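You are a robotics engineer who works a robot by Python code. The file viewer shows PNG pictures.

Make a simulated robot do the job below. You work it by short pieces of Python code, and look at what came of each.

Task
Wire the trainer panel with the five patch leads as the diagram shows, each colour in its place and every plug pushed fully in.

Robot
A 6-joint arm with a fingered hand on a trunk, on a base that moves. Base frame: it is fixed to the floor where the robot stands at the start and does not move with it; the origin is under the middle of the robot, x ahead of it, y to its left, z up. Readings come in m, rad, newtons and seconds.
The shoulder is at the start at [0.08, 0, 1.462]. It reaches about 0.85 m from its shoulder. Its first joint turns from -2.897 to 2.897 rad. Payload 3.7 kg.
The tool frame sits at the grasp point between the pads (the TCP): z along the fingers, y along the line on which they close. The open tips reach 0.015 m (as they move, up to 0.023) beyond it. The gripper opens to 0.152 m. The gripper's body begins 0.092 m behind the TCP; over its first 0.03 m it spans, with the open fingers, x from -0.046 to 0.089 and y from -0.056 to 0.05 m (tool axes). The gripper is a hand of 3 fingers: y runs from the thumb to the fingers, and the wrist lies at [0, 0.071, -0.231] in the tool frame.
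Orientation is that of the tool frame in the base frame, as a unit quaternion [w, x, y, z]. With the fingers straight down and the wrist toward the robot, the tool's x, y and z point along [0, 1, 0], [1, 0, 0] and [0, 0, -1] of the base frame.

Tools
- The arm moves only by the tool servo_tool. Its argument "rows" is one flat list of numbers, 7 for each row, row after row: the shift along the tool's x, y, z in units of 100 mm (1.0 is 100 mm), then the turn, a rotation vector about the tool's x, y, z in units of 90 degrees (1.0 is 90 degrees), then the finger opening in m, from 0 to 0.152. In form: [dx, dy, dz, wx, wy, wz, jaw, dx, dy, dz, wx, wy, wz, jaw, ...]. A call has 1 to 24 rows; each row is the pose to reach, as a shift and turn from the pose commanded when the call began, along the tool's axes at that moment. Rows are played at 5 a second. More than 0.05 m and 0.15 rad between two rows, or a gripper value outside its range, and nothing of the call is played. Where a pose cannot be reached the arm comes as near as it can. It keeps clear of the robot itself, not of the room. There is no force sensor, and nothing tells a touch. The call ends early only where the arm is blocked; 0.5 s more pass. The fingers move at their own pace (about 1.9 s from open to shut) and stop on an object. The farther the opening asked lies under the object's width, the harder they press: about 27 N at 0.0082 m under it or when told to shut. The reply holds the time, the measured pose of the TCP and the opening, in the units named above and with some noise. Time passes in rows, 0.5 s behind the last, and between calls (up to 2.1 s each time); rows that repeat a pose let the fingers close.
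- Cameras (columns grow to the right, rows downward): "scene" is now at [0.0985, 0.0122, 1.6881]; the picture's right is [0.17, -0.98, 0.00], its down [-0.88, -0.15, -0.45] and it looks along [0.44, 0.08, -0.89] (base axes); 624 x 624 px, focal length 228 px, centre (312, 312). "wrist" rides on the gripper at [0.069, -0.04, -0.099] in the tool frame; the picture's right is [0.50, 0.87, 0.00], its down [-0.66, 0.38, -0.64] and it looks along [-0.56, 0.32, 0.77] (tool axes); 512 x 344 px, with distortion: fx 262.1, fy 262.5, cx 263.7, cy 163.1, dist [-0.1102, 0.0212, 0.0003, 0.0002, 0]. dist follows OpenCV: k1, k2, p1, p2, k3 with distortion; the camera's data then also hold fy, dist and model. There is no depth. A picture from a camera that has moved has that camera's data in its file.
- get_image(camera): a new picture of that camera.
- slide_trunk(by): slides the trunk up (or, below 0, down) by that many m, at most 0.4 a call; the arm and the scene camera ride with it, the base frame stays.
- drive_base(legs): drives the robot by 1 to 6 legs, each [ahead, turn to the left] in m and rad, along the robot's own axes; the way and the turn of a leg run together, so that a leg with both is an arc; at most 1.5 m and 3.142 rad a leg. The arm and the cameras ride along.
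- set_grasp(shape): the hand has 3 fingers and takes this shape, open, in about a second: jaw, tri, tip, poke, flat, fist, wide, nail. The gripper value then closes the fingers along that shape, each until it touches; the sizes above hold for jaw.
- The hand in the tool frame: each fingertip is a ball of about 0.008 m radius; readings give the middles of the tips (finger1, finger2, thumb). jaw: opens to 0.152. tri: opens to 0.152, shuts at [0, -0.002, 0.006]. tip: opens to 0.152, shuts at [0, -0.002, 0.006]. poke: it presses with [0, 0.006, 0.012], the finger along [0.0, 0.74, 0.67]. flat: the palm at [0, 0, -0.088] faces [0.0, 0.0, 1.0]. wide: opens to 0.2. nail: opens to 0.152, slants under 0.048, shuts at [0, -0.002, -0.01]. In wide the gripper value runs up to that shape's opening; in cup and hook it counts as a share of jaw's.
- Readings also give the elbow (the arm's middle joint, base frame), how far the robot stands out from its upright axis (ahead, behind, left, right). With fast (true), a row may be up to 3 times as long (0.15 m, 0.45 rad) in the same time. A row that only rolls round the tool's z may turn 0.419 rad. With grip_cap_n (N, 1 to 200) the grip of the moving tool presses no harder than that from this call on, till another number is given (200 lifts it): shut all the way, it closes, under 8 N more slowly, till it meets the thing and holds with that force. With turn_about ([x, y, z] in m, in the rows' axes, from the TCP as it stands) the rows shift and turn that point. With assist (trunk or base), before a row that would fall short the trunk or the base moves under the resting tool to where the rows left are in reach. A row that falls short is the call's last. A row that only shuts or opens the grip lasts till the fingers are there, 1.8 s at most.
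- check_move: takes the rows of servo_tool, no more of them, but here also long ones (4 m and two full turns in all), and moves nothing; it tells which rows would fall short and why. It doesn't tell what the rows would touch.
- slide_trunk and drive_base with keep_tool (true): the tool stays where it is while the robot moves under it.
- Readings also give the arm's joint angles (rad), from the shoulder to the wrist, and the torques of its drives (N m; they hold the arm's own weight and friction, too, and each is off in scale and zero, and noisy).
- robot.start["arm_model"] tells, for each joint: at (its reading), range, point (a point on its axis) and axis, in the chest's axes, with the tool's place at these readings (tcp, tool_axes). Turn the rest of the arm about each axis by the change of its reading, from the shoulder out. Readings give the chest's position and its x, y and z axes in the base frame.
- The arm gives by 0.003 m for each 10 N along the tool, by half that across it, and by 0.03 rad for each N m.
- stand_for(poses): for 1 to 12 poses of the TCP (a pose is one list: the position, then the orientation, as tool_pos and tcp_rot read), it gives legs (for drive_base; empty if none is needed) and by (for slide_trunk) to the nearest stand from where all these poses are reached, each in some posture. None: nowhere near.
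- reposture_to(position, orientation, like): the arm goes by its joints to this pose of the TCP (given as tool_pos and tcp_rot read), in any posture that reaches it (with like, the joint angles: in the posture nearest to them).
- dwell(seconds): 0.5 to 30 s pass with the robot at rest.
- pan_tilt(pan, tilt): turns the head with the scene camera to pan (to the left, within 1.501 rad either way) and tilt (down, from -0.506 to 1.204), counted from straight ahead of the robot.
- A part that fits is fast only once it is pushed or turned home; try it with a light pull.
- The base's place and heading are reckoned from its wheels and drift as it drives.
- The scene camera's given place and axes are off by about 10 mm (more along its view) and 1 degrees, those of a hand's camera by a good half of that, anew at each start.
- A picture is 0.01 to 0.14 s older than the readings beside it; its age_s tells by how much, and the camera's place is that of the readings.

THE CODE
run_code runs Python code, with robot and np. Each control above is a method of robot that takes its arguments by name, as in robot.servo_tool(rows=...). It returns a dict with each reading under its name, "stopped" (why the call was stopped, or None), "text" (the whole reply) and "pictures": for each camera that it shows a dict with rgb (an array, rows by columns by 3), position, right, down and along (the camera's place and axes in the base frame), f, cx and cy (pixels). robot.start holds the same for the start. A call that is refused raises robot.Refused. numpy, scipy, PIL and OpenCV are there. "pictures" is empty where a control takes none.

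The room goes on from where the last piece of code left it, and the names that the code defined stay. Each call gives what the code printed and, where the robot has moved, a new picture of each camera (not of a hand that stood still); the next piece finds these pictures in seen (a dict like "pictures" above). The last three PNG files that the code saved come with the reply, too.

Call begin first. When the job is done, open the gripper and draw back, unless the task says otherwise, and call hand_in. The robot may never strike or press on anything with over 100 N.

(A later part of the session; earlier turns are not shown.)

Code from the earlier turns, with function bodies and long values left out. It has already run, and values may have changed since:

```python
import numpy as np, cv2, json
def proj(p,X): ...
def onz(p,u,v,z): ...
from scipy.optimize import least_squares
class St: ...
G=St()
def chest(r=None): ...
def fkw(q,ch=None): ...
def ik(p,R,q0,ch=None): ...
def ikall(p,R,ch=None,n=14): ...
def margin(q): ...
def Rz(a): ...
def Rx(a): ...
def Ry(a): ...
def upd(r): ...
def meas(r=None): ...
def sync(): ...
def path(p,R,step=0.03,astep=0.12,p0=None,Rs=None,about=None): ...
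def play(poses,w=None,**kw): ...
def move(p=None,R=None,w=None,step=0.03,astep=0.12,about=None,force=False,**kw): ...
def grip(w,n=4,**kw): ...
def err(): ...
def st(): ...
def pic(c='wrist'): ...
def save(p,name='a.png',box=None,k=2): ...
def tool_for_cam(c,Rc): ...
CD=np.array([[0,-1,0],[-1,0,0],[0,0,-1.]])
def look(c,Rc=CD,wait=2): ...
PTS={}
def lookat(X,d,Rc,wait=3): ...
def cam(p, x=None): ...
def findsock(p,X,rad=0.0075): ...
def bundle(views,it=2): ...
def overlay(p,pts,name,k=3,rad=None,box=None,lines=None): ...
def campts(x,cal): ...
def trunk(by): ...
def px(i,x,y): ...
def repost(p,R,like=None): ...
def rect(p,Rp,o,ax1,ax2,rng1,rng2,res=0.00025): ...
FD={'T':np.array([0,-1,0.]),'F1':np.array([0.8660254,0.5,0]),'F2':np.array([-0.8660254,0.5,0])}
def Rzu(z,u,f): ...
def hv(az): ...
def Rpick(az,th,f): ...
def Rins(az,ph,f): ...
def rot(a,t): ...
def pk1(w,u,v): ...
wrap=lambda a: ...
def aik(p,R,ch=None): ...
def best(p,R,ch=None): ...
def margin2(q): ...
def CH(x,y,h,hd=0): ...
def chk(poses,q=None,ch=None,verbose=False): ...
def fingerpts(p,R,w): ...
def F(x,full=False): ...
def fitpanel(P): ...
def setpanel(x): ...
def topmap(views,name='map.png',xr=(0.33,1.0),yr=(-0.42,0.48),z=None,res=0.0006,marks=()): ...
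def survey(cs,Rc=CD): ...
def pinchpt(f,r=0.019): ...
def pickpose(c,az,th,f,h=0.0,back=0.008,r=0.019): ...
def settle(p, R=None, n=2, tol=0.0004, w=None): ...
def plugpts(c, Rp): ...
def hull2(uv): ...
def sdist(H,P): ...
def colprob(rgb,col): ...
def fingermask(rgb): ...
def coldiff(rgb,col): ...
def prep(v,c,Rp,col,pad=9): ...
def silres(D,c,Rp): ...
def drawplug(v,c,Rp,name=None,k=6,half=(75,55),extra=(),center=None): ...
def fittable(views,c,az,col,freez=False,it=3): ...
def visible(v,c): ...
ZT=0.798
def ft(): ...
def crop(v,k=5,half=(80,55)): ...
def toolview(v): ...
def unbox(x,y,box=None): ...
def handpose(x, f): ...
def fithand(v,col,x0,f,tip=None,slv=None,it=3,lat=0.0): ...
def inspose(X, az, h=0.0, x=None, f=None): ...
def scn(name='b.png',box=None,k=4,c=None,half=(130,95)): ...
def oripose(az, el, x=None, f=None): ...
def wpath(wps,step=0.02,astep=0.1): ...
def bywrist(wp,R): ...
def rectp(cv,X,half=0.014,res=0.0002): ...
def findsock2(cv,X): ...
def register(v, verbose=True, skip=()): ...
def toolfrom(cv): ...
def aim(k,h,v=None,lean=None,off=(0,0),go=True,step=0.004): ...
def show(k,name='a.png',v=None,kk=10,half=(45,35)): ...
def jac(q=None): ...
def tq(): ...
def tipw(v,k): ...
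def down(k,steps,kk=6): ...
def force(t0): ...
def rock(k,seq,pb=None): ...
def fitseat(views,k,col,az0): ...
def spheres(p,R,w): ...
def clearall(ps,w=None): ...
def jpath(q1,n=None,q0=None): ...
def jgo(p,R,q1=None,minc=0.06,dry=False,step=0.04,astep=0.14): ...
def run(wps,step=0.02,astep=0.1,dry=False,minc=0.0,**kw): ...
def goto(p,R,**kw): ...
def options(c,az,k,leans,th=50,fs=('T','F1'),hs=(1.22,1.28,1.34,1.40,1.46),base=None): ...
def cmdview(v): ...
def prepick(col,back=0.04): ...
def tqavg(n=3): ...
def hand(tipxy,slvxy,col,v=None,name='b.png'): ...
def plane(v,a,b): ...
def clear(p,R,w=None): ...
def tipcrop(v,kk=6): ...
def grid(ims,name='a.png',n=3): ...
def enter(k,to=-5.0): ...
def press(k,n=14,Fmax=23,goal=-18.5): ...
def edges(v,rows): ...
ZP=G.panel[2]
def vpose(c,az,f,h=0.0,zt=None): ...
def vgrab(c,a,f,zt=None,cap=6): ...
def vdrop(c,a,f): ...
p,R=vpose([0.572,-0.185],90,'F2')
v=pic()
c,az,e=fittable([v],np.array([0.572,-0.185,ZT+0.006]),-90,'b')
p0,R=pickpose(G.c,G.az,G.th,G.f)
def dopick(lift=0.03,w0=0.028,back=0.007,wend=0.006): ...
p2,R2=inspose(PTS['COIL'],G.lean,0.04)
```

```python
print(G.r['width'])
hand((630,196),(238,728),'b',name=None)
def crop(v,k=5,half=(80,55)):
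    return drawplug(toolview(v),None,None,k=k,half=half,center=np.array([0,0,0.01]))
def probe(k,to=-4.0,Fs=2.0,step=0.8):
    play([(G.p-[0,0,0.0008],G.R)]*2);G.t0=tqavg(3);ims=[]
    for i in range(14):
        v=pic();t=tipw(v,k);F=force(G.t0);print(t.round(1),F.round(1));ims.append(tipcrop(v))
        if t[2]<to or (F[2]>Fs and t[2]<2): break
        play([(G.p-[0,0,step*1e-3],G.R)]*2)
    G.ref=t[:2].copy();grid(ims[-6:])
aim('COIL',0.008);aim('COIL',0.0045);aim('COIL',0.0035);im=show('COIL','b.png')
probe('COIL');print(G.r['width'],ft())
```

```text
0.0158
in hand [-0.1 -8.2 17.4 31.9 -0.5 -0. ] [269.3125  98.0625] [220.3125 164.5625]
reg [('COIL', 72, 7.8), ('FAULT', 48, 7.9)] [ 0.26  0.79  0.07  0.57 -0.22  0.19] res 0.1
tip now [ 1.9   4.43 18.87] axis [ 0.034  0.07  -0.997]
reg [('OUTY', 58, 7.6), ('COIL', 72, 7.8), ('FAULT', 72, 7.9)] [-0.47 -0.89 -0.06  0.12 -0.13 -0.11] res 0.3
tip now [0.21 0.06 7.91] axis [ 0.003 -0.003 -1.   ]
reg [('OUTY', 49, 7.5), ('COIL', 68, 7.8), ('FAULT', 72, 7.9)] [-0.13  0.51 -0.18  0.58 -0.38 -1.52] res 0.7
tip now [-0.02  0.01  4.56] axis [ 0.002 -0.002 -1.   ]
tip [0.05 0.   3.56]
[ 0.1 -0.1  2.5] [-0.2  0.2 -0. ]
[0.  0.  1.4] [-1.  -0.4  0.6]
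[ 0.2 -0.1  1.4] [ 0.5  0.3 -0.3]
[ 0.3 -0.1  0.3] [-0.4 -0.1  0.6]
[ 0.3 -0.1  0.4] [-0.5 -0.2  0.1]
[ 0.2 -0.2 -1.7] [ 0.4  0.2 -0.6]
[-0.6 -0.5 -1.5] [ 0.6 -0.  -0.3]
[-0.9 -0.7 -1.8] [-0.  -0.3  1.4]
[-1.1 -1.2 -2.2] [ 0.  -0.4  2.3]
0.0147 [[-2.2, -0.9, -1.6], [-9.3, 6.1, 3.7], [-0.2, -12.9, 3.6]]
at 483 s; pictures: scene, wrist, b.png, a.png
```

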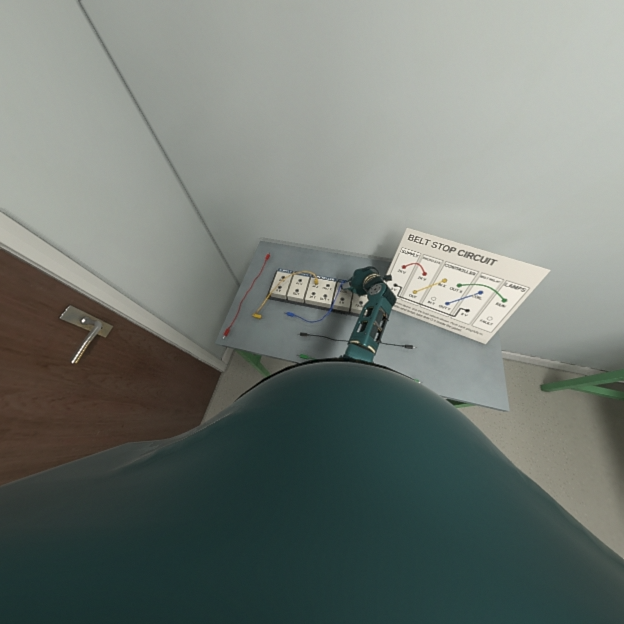

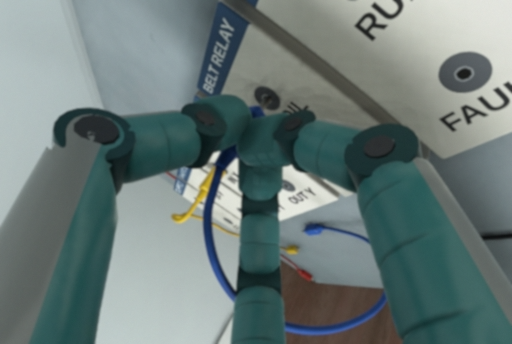

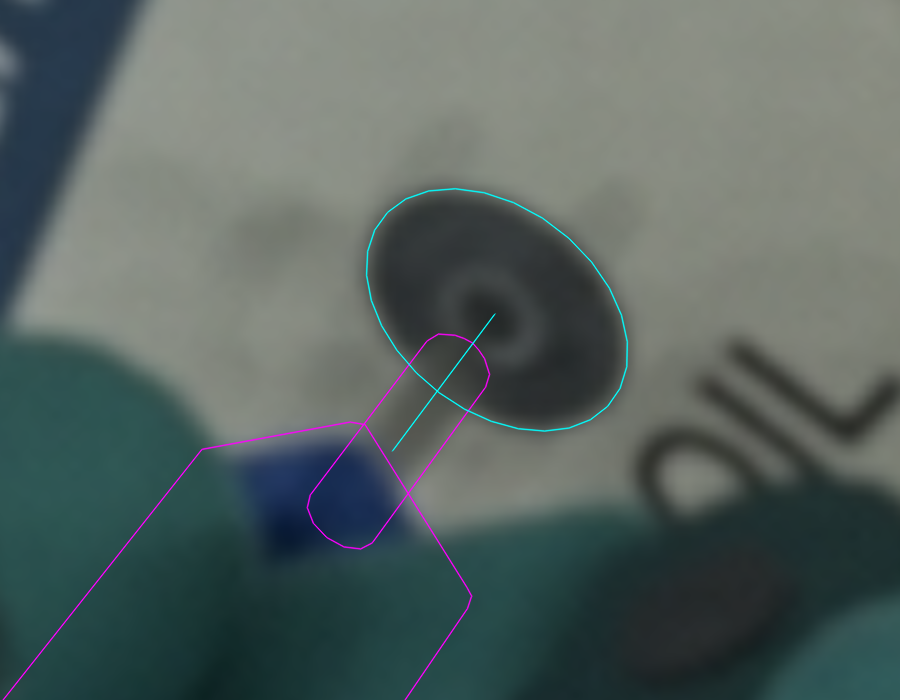

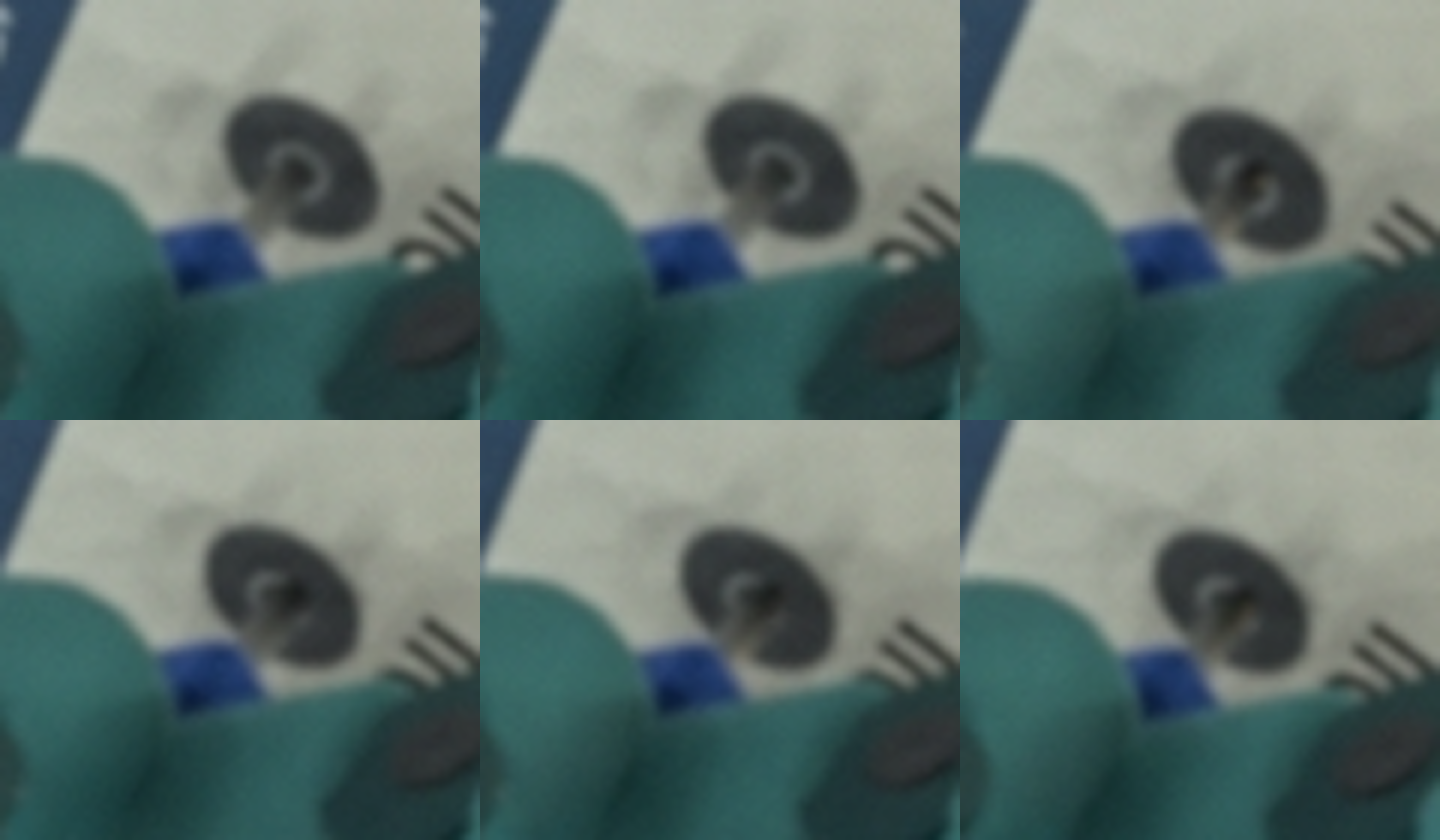

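```python
def zoom(k,name='a.png',n=3):
    vs=[pic() for i in range(n)];v=dict(vs[-1]);v['rgb']=np.mean([a['rgb'] for a in vs],0)
    cv=register(vs[-1],False);cv['rgb']=v['rgb'].astype(np.float32)
    u,w=proj(cv,PTS[k])[0];u0,w0=int(u)-20,int(w)-18;kk=18
    a=cv['rgb'][w0:w0+40,u0:u0+40];a=np.clip((a-a.min())/(np.percentile(a,97)-a.min()),0,1)**0.7*255
    a=cv2.resize(a,None,fx=kk,fy=kk,interpolation=cv2.INTER_CUBIC).clip(0,255).astype(np.uint8)
    b,_=rectp(cv,PTS[k],0.012,0.012/360);b=(np.clip((b-b.min())/(np.percentile(b,97)-b.min()),0,1)**0.7*255).astype(np.uint8)[:720,:720].copy()
    for r_ in (2,4,8): cv2.circle(b,(360,360),r_*30,(0,255,255),1)
    d=cv['position']-PTS[k];print('camera dir',(d/np.linalg.norm(d)).round(2),'plan: up=+x, left=+y, 30px/mm')
    G.lastbox=(u0,w0,kk);G.cv=cv
    save(np.hstack([a,b]),name,k=1)
zoom('COIL')
```

```text
camera dir [-0.07 -0.76  0.65] plan: up=+x, left=+y, 30px/mm
at 483 s; pictures: a.png
```

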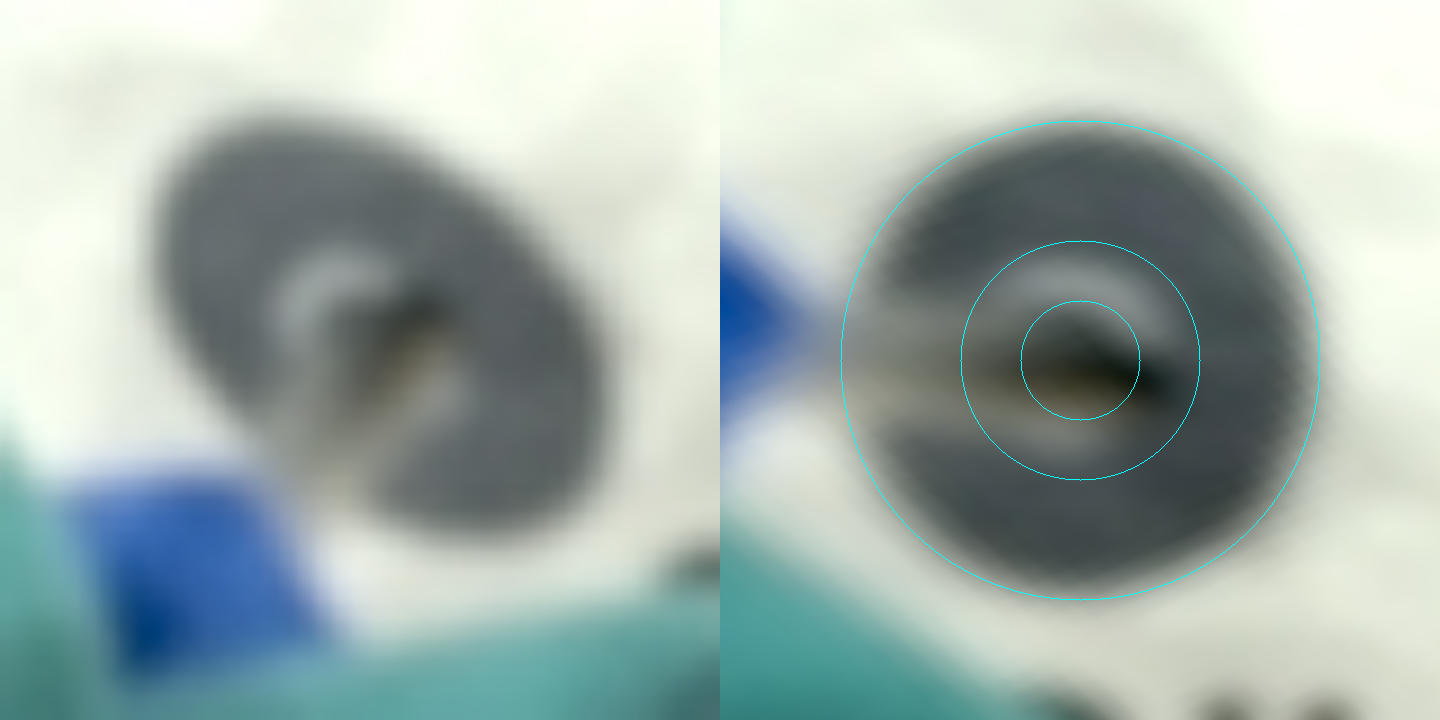

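```python
play([(G.p+[0,0,0.004],G.R)]*2);play([(G.p+[0.001,0.0015,0.004],G.R)]*2)
G.v=pic();print(G.r['width'],ft(),tipw(G.v,'COIL'));save(crop(G.v,k=10,half=(60,45)),'a.png',k=1)
```

```text
0.0106 [[-0.6, 0.0, -0.2], [-7.7, 5.3, 3.5], [0.3, -11.4, 3.8]] [-0.1157  0.9509  4.6935]
at 486 s; pictures: scene, wrist, a.png
```

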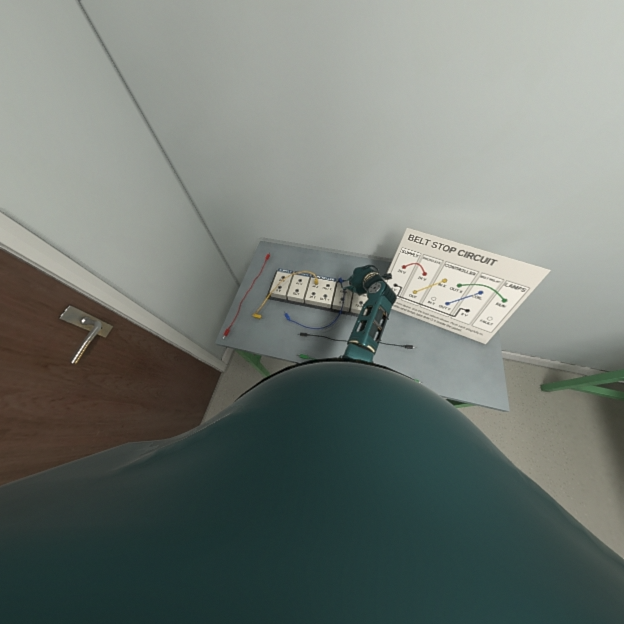

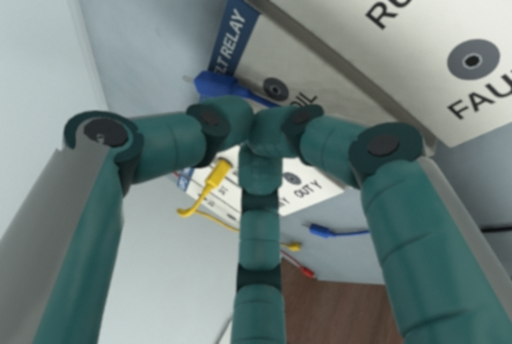

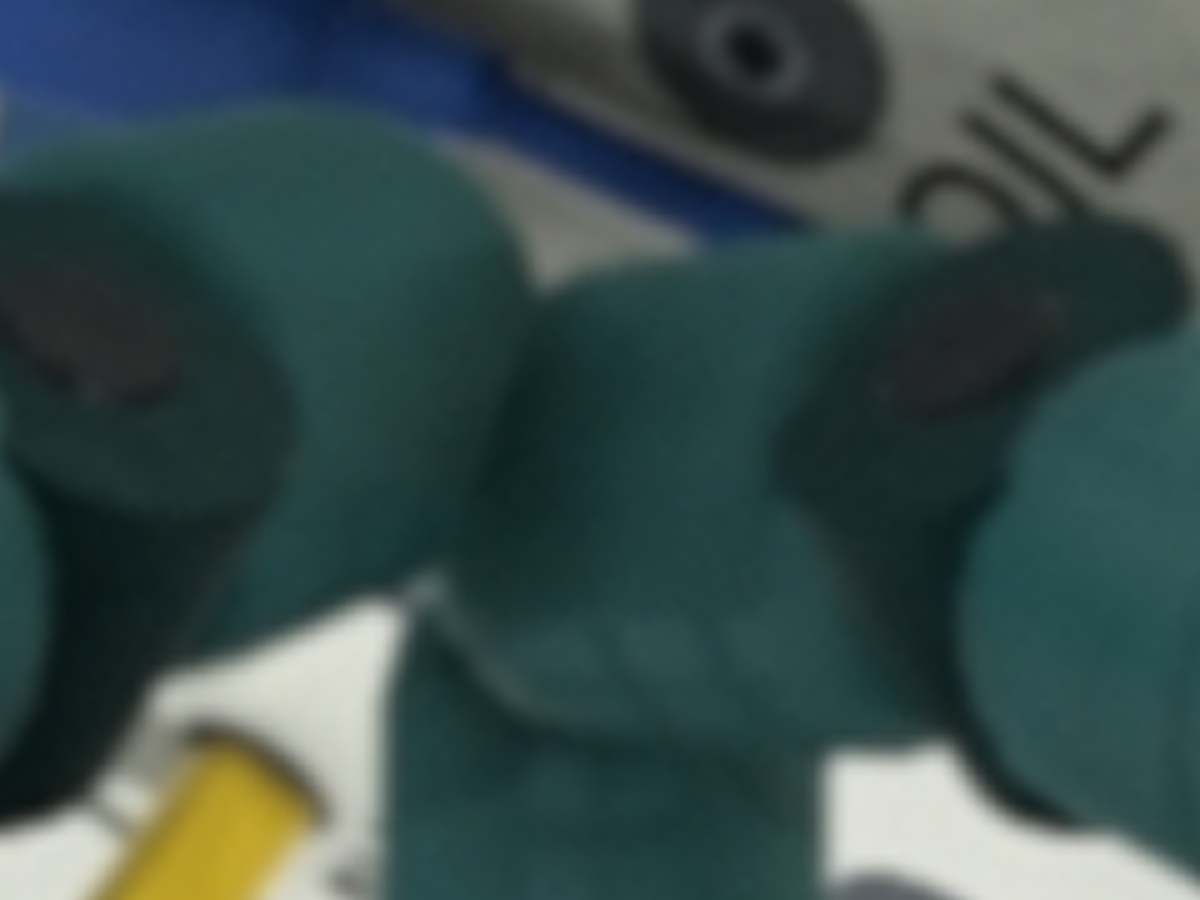

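```python
run([(G.p+[-0.005,0.0,0.07],G.R)],step=0.01)
p,R=tool_for_cam([0.69,0.05,1.13],CD)
jgo(p,R,minc=0.04);grip(0.152,7);v=pic();save(v,'a.png',k=2.5)
```

```text
n 8 margin -0.03 jump 0.05 [ 0.26  0.3   0.    1.54  0.59 -0.92  3.03] {'table': 0.071, 'panel': 0.027, 'card': 0.04, 'wall': 0.184, 'left': 0.576}
Traceback (most recent call last):
  File "code79", line 2, in <module>
    run([(G.p+[-0.005,0.0,0.07],G.R)],step=0.01)
    ~~~^^^^^^^^^^^^^^^^^^^^^^^^^^^^^^^^^^^^^^^^^
  File "code55", line 41, in run
    if e or j>0.8 or min(cl.values())<minc: raise Exception('path fails')
                                            ^^^^^^^^^^^^^^^^^^^^^^^^^^^^^
Exception: path fails
at 486 s; pictures: none, as the robot has not moved
```

```python
run([(G.p+[-0.005,0.0,0.03],G.R),(G.p+[-0.01,0.0,0.08],Rz(12)@G.R)],step=0.01)
p,R=tool_for_cam([0.69,0.05,1.13],CD)
jgo(p,R,minc=0.04);grip(0.152,7);v=pic();save(v,'a.png',k=2.5)
```

```text
n 10 margin 0.09 jump 0.05 [ 0.31  0.38  0.    1.46  0.79 -1.08  2.79] {'table': 0.07, 'panel': 0.026, 'card': 0.04, 'wall': 0.185, 'left': 0.576}
jgo n 16 {'table': 0.14, 'panel': 0.096, 'card': 0.071, 'wall': 0.182, 'left': 0.492} box [ 0.69 -0.01  0.96] [0.7  0.05 1.  ] [ 0.03  0.15  0.    1.86  0.73 -1.06  1.78]
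at 495 s; pictures: scene, wrist, a.png
```

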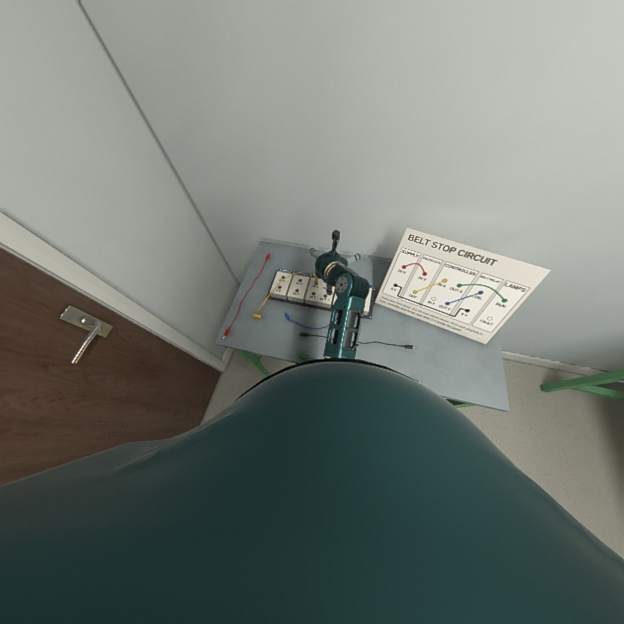

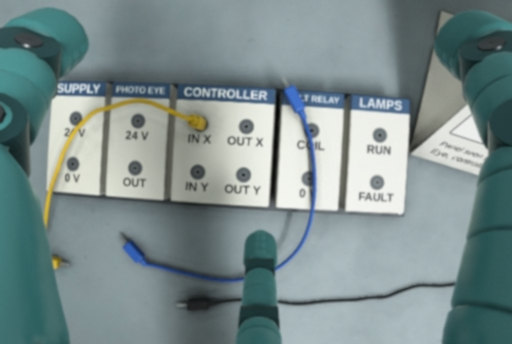

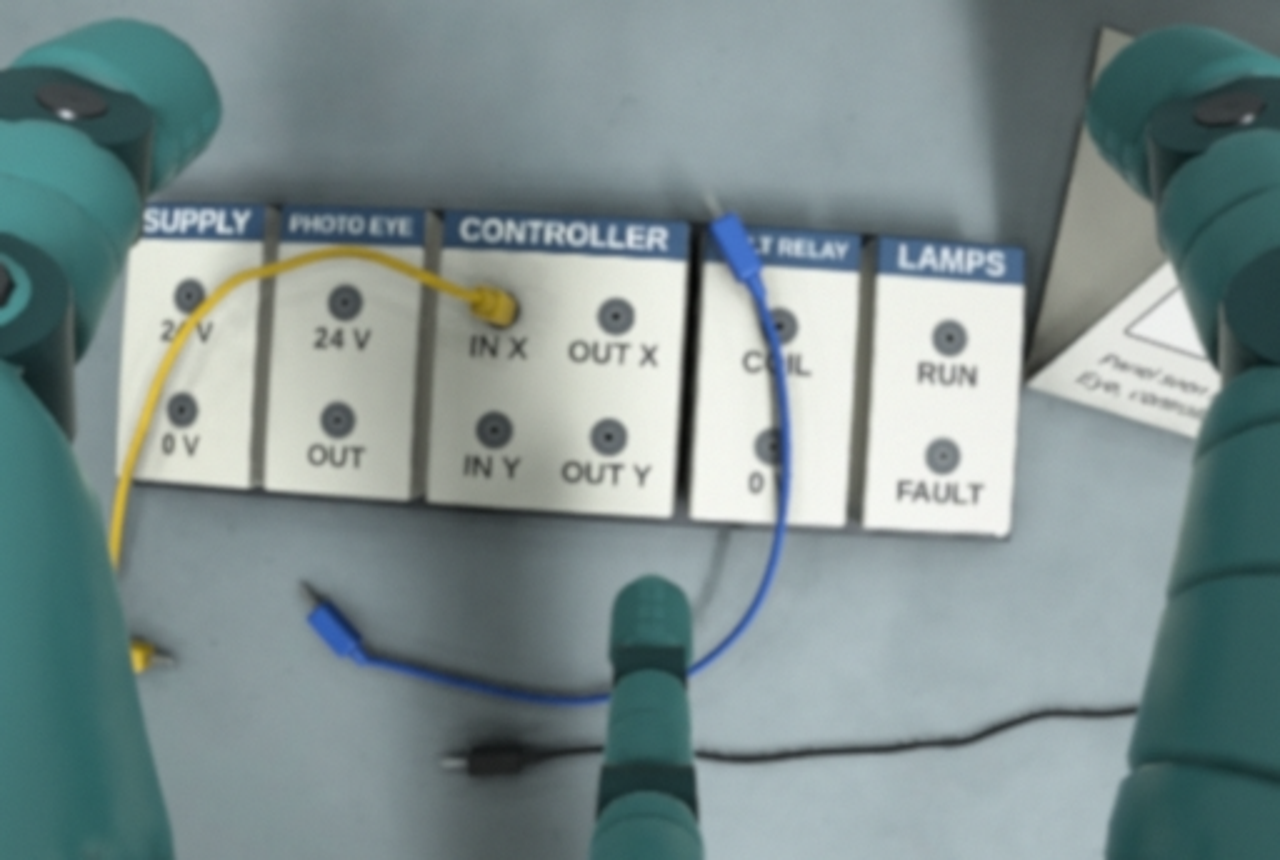

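```python
def twopt(cv,tip,slv,zt):
    a=onz(cv,*tip,zt+0.006);b=onz(cv,*slv,zt+0.006);d=a-b;L=np.linalg.norm(d);d/=L
    print('len',round(L*1000,1));return (a+b)/2-d*0.002,np.degrees(np.arctan2(d[1],d[0]))
cv=register(v)
G.c,G.az=twopt(cv,(708/2.5,193/2.5),(757/2.5,293/2.5),ZP);print(G.c,G.az)
G.zt=ZP
def pickpose(c,az,th,f,h=0.0,back=0.008,r=0.019):
    R=Rpick(az,th,f);P=np.array([c[0],c[1],G.zt+0.0105+h])-back*hv(az)
    return P-R@pinchpt(f,r),R
options(G.c,G.az,'COIL',[120,135,150,165,180],fs=('T',))
```

```text
reg [('S24', 38, 7.7), ('S0', 59, 7.5), ('P24', 69, 7.6), ('POUT', 63, 7.6), ('INY', 70, 7.7), ('OUTX', 69, 7.6), ('OUTY', 69, 7.7), ('COIL', 33, 7.7), ('R0', 37, 7.5), ('RUN', 68, 7.6), ('FAULT', 70, 7.6)] [-1.05 -0.26 -0.1   0.81  1.11  0.61] res 0.5
len 45.6
[0.7508 0.017  0.8484] 26.397753338724243
T 1.22 pick 0.67 [ 0.2  0.2  1.7  1.2 -0.8  2.1] []
T 1.22 pick 0.07 [ 0.2  0.2  1.7 -2.   0.8 -1. ] []
T 1.28 pick 0.84 [ 0.2  0.2  1.5  1.4 -0.7  1.8] []
T 1.28 pick 0.15 [ 0.2  0.2  1.5 -1.7  0.7 -1.3] []
T 1.34 pick 0.79 [ 0.2  0.2  1.2  1.7 -0.7  1.4] [(120, 0.02)]
T 1.34 pick 0.19 [ 0.2  0.2  1.2 -1.5  0.7 -1.7] [(120, 0.02)]
T 1.4 pick 0.41 [ 0.2  0.3  0.9  2.  -0.8  1. ] [(120, 0.21), (135, 0.14), (150, 0.1), (165, 0.06), (180, 0.04)]
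T 1.4 pick 0.18 [ 0.2  0.3  0.9 -1.2  0.8 -2.1] [(120, 0.21), (135, 0.14), (150, 0.1), (165, 0.06), (180, 0.04)]
at 495 s; pictures: none, as the robot has not moved
```

```python
G.f,G.th='T',50
grip(0.04,7)
p0,R=pickpose(G.c,G.az,G.th,G.f)
run([(p0-0.05*R[:,2]+[0,0,0.06],R)],minc=0.03)
run([(p0-0.04*R[:,2]+[0,0,0.002],R)],step=0.012,minc=0.01);grip(0.04,3);G.v=pic()
im=drawplug(G.v,G.c,Rz(G.az),'a.png',k=8,half=(70,55))
```

```text
n 9 margin 0.74 jump 0.1 [ 0.3   0.14  0.    1.47  1.53 -0.76  1.62] {'table': 0.132, 'panel': 0.088, 'card': 0.101, 'wall': 0.197, 'left': 0.495}
n 6 margin 1.04 jump 0.07 [ 0.29  0.21  0.    1.12  1.82 -0.78  1.23] {'table': 0.068, 'panel': 0.023, 'card': 0.072, 'wall': 0.19, 'left': 0.563}
at 503 s; pictures: scene, wrist, a.png
```

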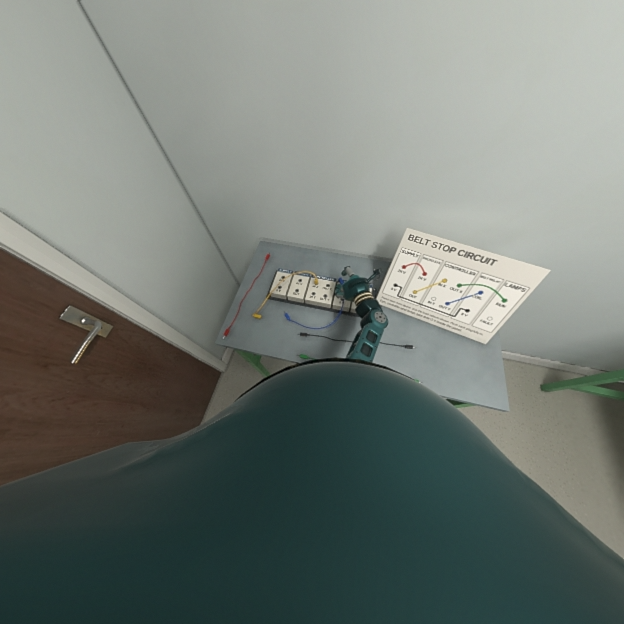

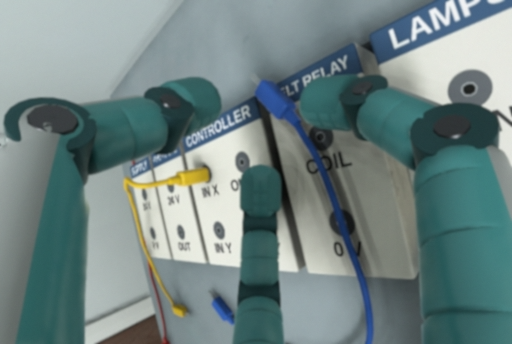

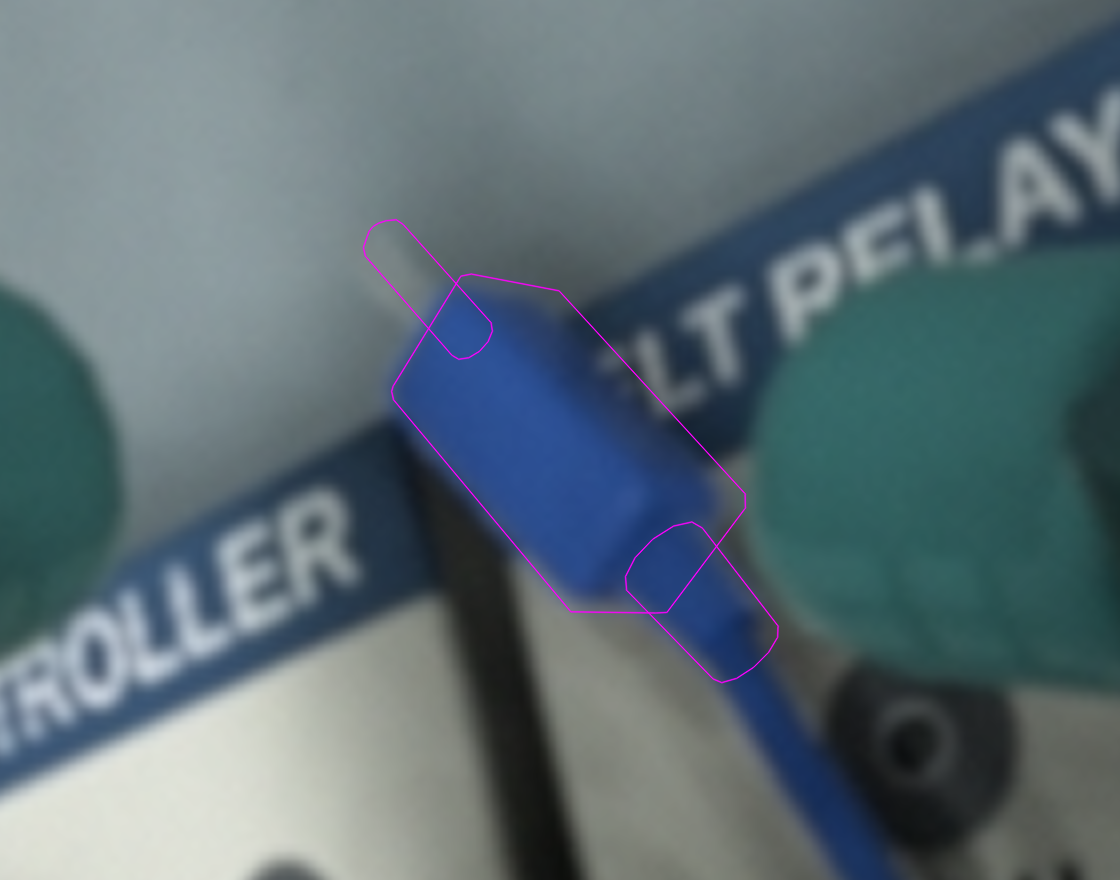

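```python
def corners(v,pts,box=None,reg=False):
    # pts: dict of 'fl','fr','rl','rr' (top face corners), 'tip', 'slv' in the last crop
    L={'fl':[0.0125,0.0055,0.0057],'fr':[0.0125,-0.0055,0.0057],'rl':[-0.0125,0.0055,0.0057],'rr':[-0.0125,-0.0055,0.0057],'tip':[0.025,0,0],'slv':[-0.023,0,0]}
    out=[]
    for cv in (cam(v),cam(cmdview(v))):
        F=lambda x:np.concatenate([proj(cv,np.array([x[0],x[1],G.zt+0.006])+Rz(x[2])@L[k])[0]-unbox(*p,box) for k,p in pts.items()])
        o=least_squares(F,[G.c[0],G.c[1],G.az],x_scale=[1e-3,1e-3,1]);out.append(o.x)
    print(out,'res',np.abs(o.fun).max().round(1));x=np.mean(out,0);G.c=np.array([x[0],x[1],G.zt+0.006]);G.az=x[2]
corners(G.v,{'fl':(390,385),'fr':(450,285),'rl':(578,598),'rr':(648,485)})
def dopick(lift=0.03,w0=0.028,back=0.007,cap=12):
    p0,R=pickpose(G.c,G.az,G.th,G.f,back=back)
    run([(p0+[0,0,0.02],R)],w=w0,step=0.008,grip_cap_n=200,minc=-0.002);move(p0+[0,0,0.006],R,step=0.003);G.t0=tqavg()
    for h in [3,1,-1,-2,-3,-4,-5]:
        play([(p0+[0,0,h*1e-3],R)]*2);F=force(G.t0)
        print(h,F.round(1),end=' | ')
        if F[2]>4.0 and h<0: break
    i1=crop(pic());print()
    for w,dz in [(0.021,1.3),(0.016,1.0),(0.006,0.7)]:
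        play([(G.p-[0,0,dz*1e-3],G.R)]*4,w,grip_cap_n=cap);print(w,force(G.t0).round(1),G.r['width'],end=' | ')
    grip(G.w,2);print('\n',G.r['width'],ft());i2=crop(pic())
    move(G.p+[0,0,0.010],step=0.003);move(G.p+[0,0,lift-0.008],step=0.006);print(G.r['width'],ft())
    G.v=pic();save(np.hstack([i1,i2]),'a.png',k=1);save(crop(G.v,k=8,half=(70,55)),'b.png',k=1)
dopick()
```

```text
[array([ 0.7513,  0.0173, 28.304 ]), array([ 0.7478,  0.0173, 28.1995])] res 1.2
n 4 margin 0.88 jump 0.06 [ 0.24  0.32  0.    0.91  1.91 -0.8   1.1 ] {'table': 0.062, 'panel': 0.018, 'card': 0.072, 'wall': 0.167, 'left': 0.553}
3 [-0.9 -0.5 -0.2] | 1 [-0.4 -0.6 -0.2] | -1 [-3.  -1.4  1.1] | -2 [-0.7 -0.4  0.9] | -3 [-1.3 -0.6  3.1] | -4 [-4.2 -0.6  5.9] | 
0.021 [-0.2 -0.2  4.8] 0.0197 | 0.016 [-0.1 -0.3  4.8] 0.0152 | 0.006 [ 0.3 -0.7  2.9] 0.0132 | 
 0.0132 [[12.3, 6.5, 5.0], [-10.5, 6.4, 4.8], [0.0, -4.0, 0.1]]
0.0131 [[12.3, 6.5, 5.0], [-10.5, 6.4, 4.8], [0.0, -4.0, 0.1]]
at 517 s; pictures: scene, wrist, a.png, b.png
```

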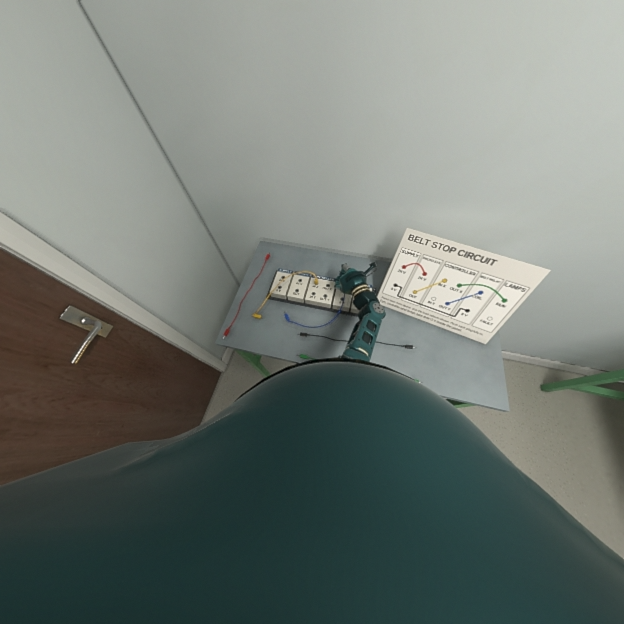

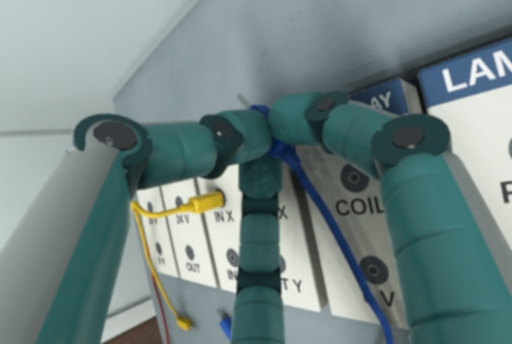

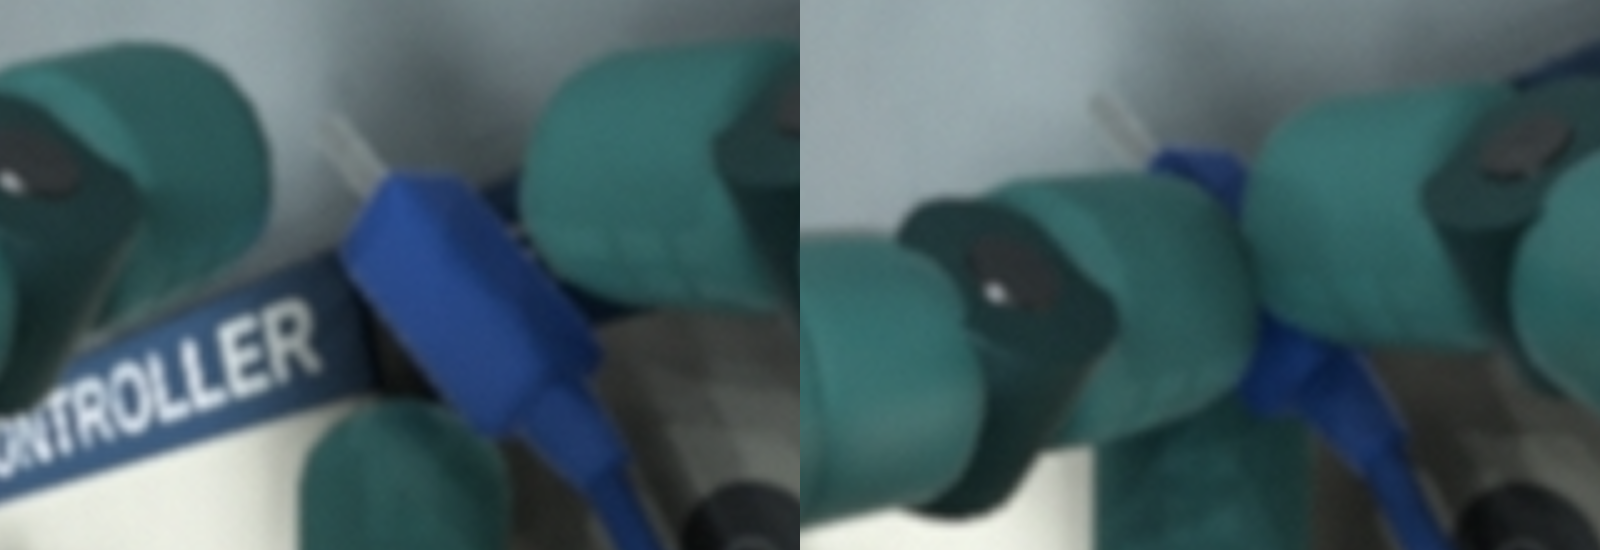

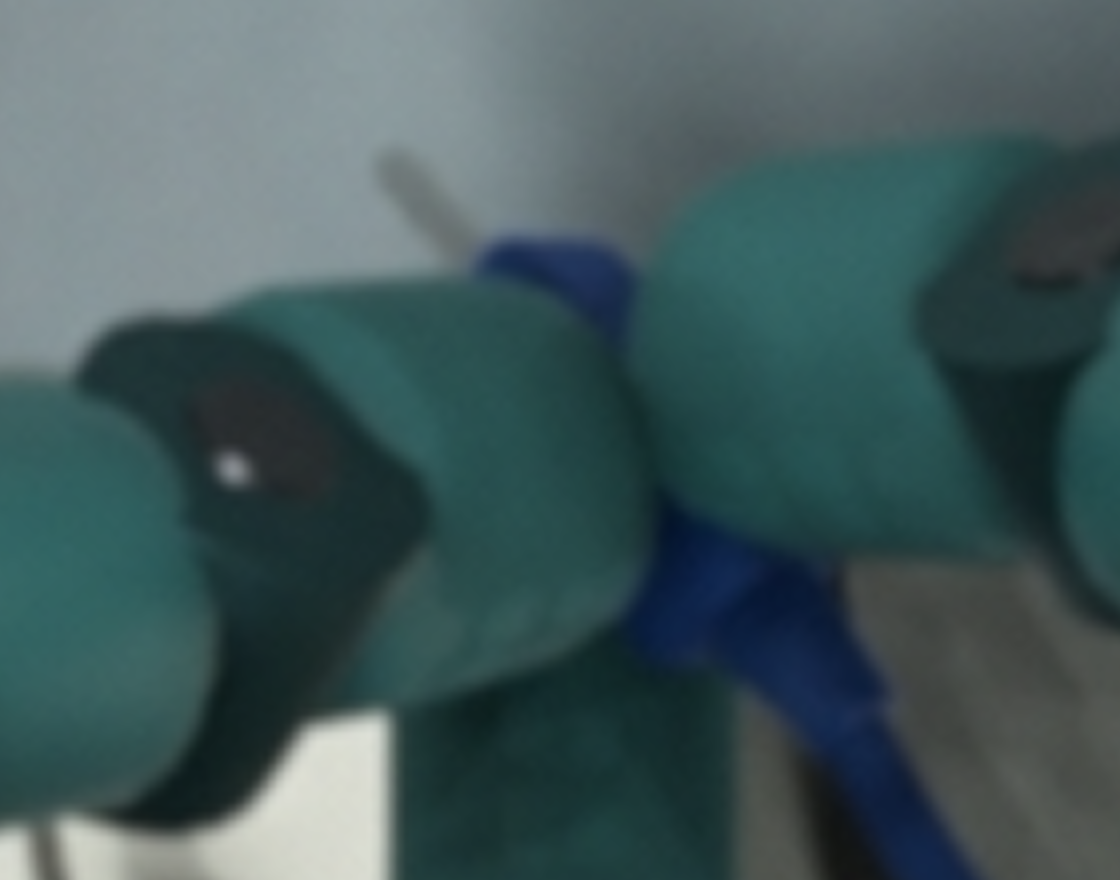

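```python
def midlat():
    f=np.array(G.r['fingertips']);i={'T':[0,1],'F1':[1,2],'F2':[0,2]}[G.f]
    return float(f[i].mean(0)@np.cross(FD[G.f],[0,0,1.]))
def hand(tipxy,slvxy,col,v=None,name=None,lat=None):
    v=v or G.v;tip=unbox(*tipxy);slv=unbox(*slvxy) if slvxy else None
    lat=midlat()*0.7 if lat is None else lat
    G.x=fithand(v,col,[0,-3.5,17,41,0,0],G.f,tip,slv,lat=lat);c,Rp=handpose(G.x,G.f);print('in hand',G.x.round(1),tip,slv,'lat',round(lat*1000,2))
    if name: drawplug(toolview(v),c,Rp,name,k=7,half=(50,45))
hand((402,174),(858,728),'b')
G.lean=135
p2,R2=inspose(PTS['COIL'],G.lean,0.035)
run([(G.p+[-0.01,0,0.05],G.R),([0.715,0.01,0.945],oripose(80,45)),(p2+[0,0,0.01],R2),(p2,R2)],step=0.012,astep=0.08,minc=0.015);grip(G.w,2)
aim('COIL',0.02)
print(G.r['width'],ft());G.v=pic();save(crop(G.v,k=8,half=(70,55)),'a.png',k=1);x=scn()
```

```text
in hand [-0.4 -3.5 13.1 39.4  1.1  0.1] [239.8125  96.3125] [296.8125 165.5625] lat -0.63
n 37 margin 0.25 jump 0.11 [-0.15  0.53  0.    1.17  0.02 -1.7   0.93] {'table': 0.081, 'panel': 0.037, 'card': 0.079, 'wall': 0.122, 'left': 0.448}
reg [('COIL', 72, 7.8), ('R0', 68, 7.8)] [ 0.02  1.91  0.53  0.12 -0.18 -0.15] res 0.3
tip now [ 2.62 -1.21 35.26] axis [ 0.004 -0.003 -1.   ]
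0.0118 [[12.3, 6.5, 5.0], [-10.5, 6.4, 4.8], [-0.3, -2.5, -0.2]]
at 528 s; pictures: scene, wrist, a.png, b.png
```

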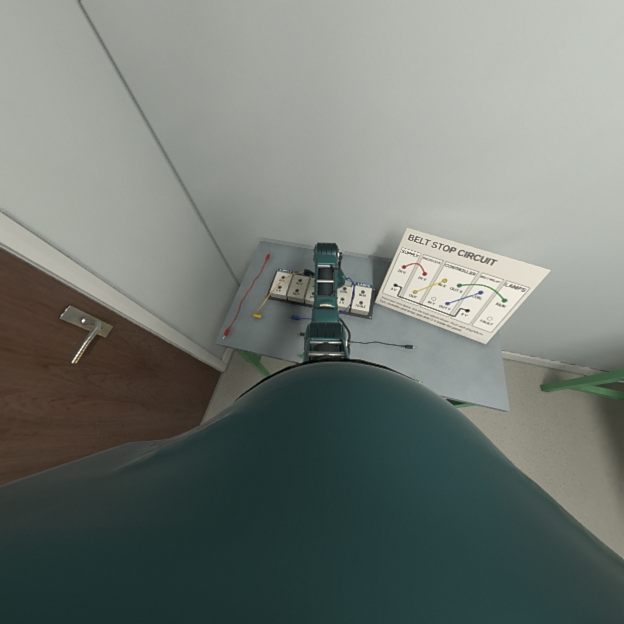

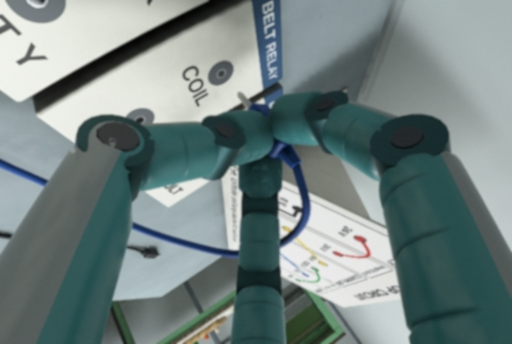

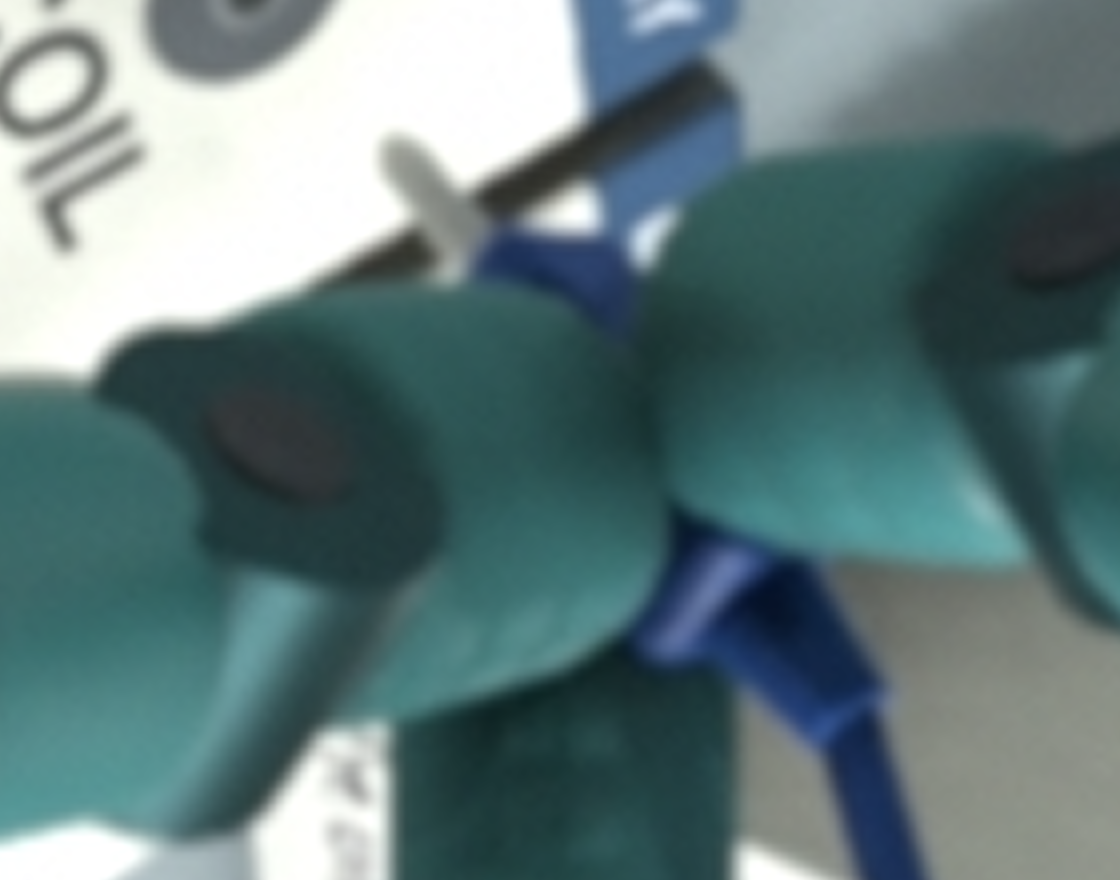

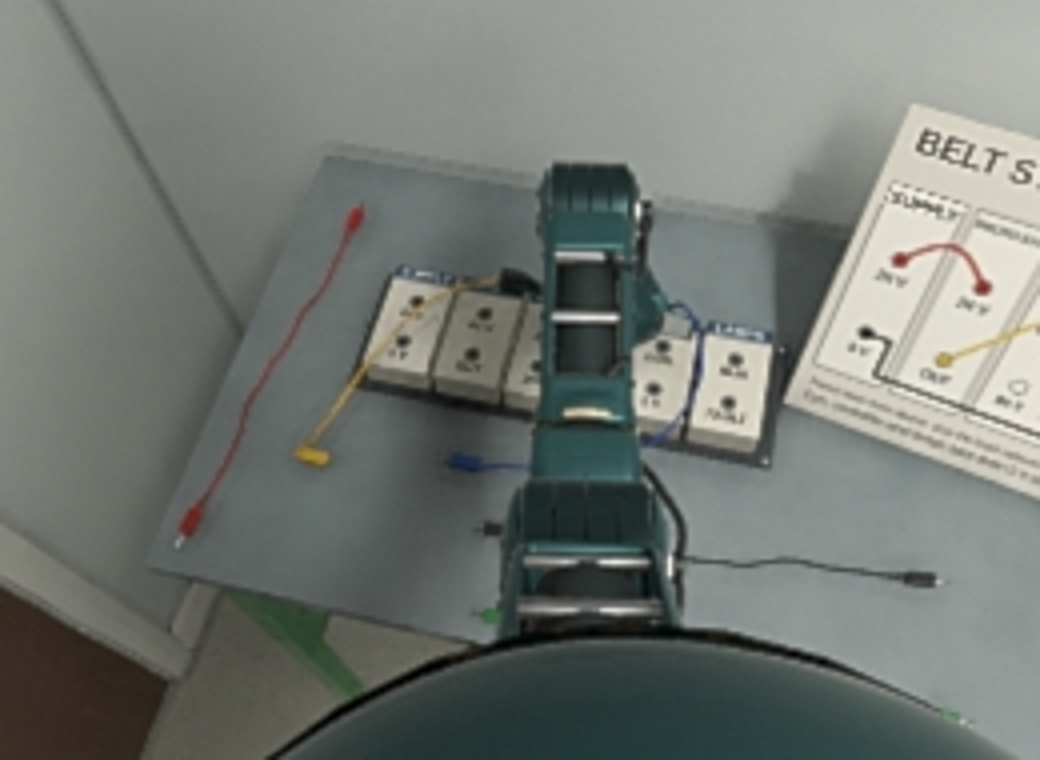

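```python
hand((404,163),(852,722),'b')
G.lean=172
p2,R2=inspose(PTS['COIL'],G.lean,0.025)
run([(p2,R2)],astep=0.08);trunk(0.03)
print(spheres(*inspose(PTS['COIL'],G.lean,-0.016),0.026)[0][12].round(3))
aim('COIL',0.010);aim('COIL',0.0045);aim('COIL',0.003);im=show('COIL','b.png');print(G.r['width'],ft())
```

```text
in hand [-0.5 -3.3 13.7 39.2  0.4  0.2] [240.0625  94.9375] [296.0625 164.8125] lat -0.63
n 9 margin 0.25 jump 0.09 [-0.02  0.43  0.    1.32  0.01 -1.76  0.16] {'table': 0.074, 'panel': 0.03, 'card': 0.113, 'wall': 0.195, 'left': 0.449}
t 530.8 pos [ 0.7114 -0.0013  0.9025] err mm [ 2.8 -0.1 -0.4] deg [ 0.14 -0.12  0.19] w 0.0118 q [-0.021, 0.438, 0.0, 1.196, 0.01, -1.646, 0.155] chest [0.1011, -0.0012, 1.4383]
[0.621 0.086 0.916]
reg [('COIL', 72, 7.9), ('R0', 72, 7.9)] [ 0.45  0.4  -0.33  0.48  0.25  0.22] res 0.1
tip now [ 2.66 -0.34 25.12] axis [-0.001  0.001 -1.   ]
reg [('COIL', 72, 7.9), ('R0', 72, 7.9)] [-0.37  0.54 -0.35  0.52  0.43 -0.13] res 0.1
tip now [-0.33 -0.32 10.25] axis [ 0.  0. -1.]
reg [('COIL', 67, 7.9), ('R0', 72, 8.0)] [-0.24  1.64 -0.71  1.06 -0.2  -1.11] res 0.3
tip now [0.15 0.03 4.42] axis [ 0.001  0.002 -1.   ]
tip [0.05 1.09 3.32]
0.011 [[12.3, 6.5, 5.0], [-10.5, 6.4, 4.8], [0.2, -3.0, 0.6]]
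at 534 s; pictures: scene, wrist, b.png
```

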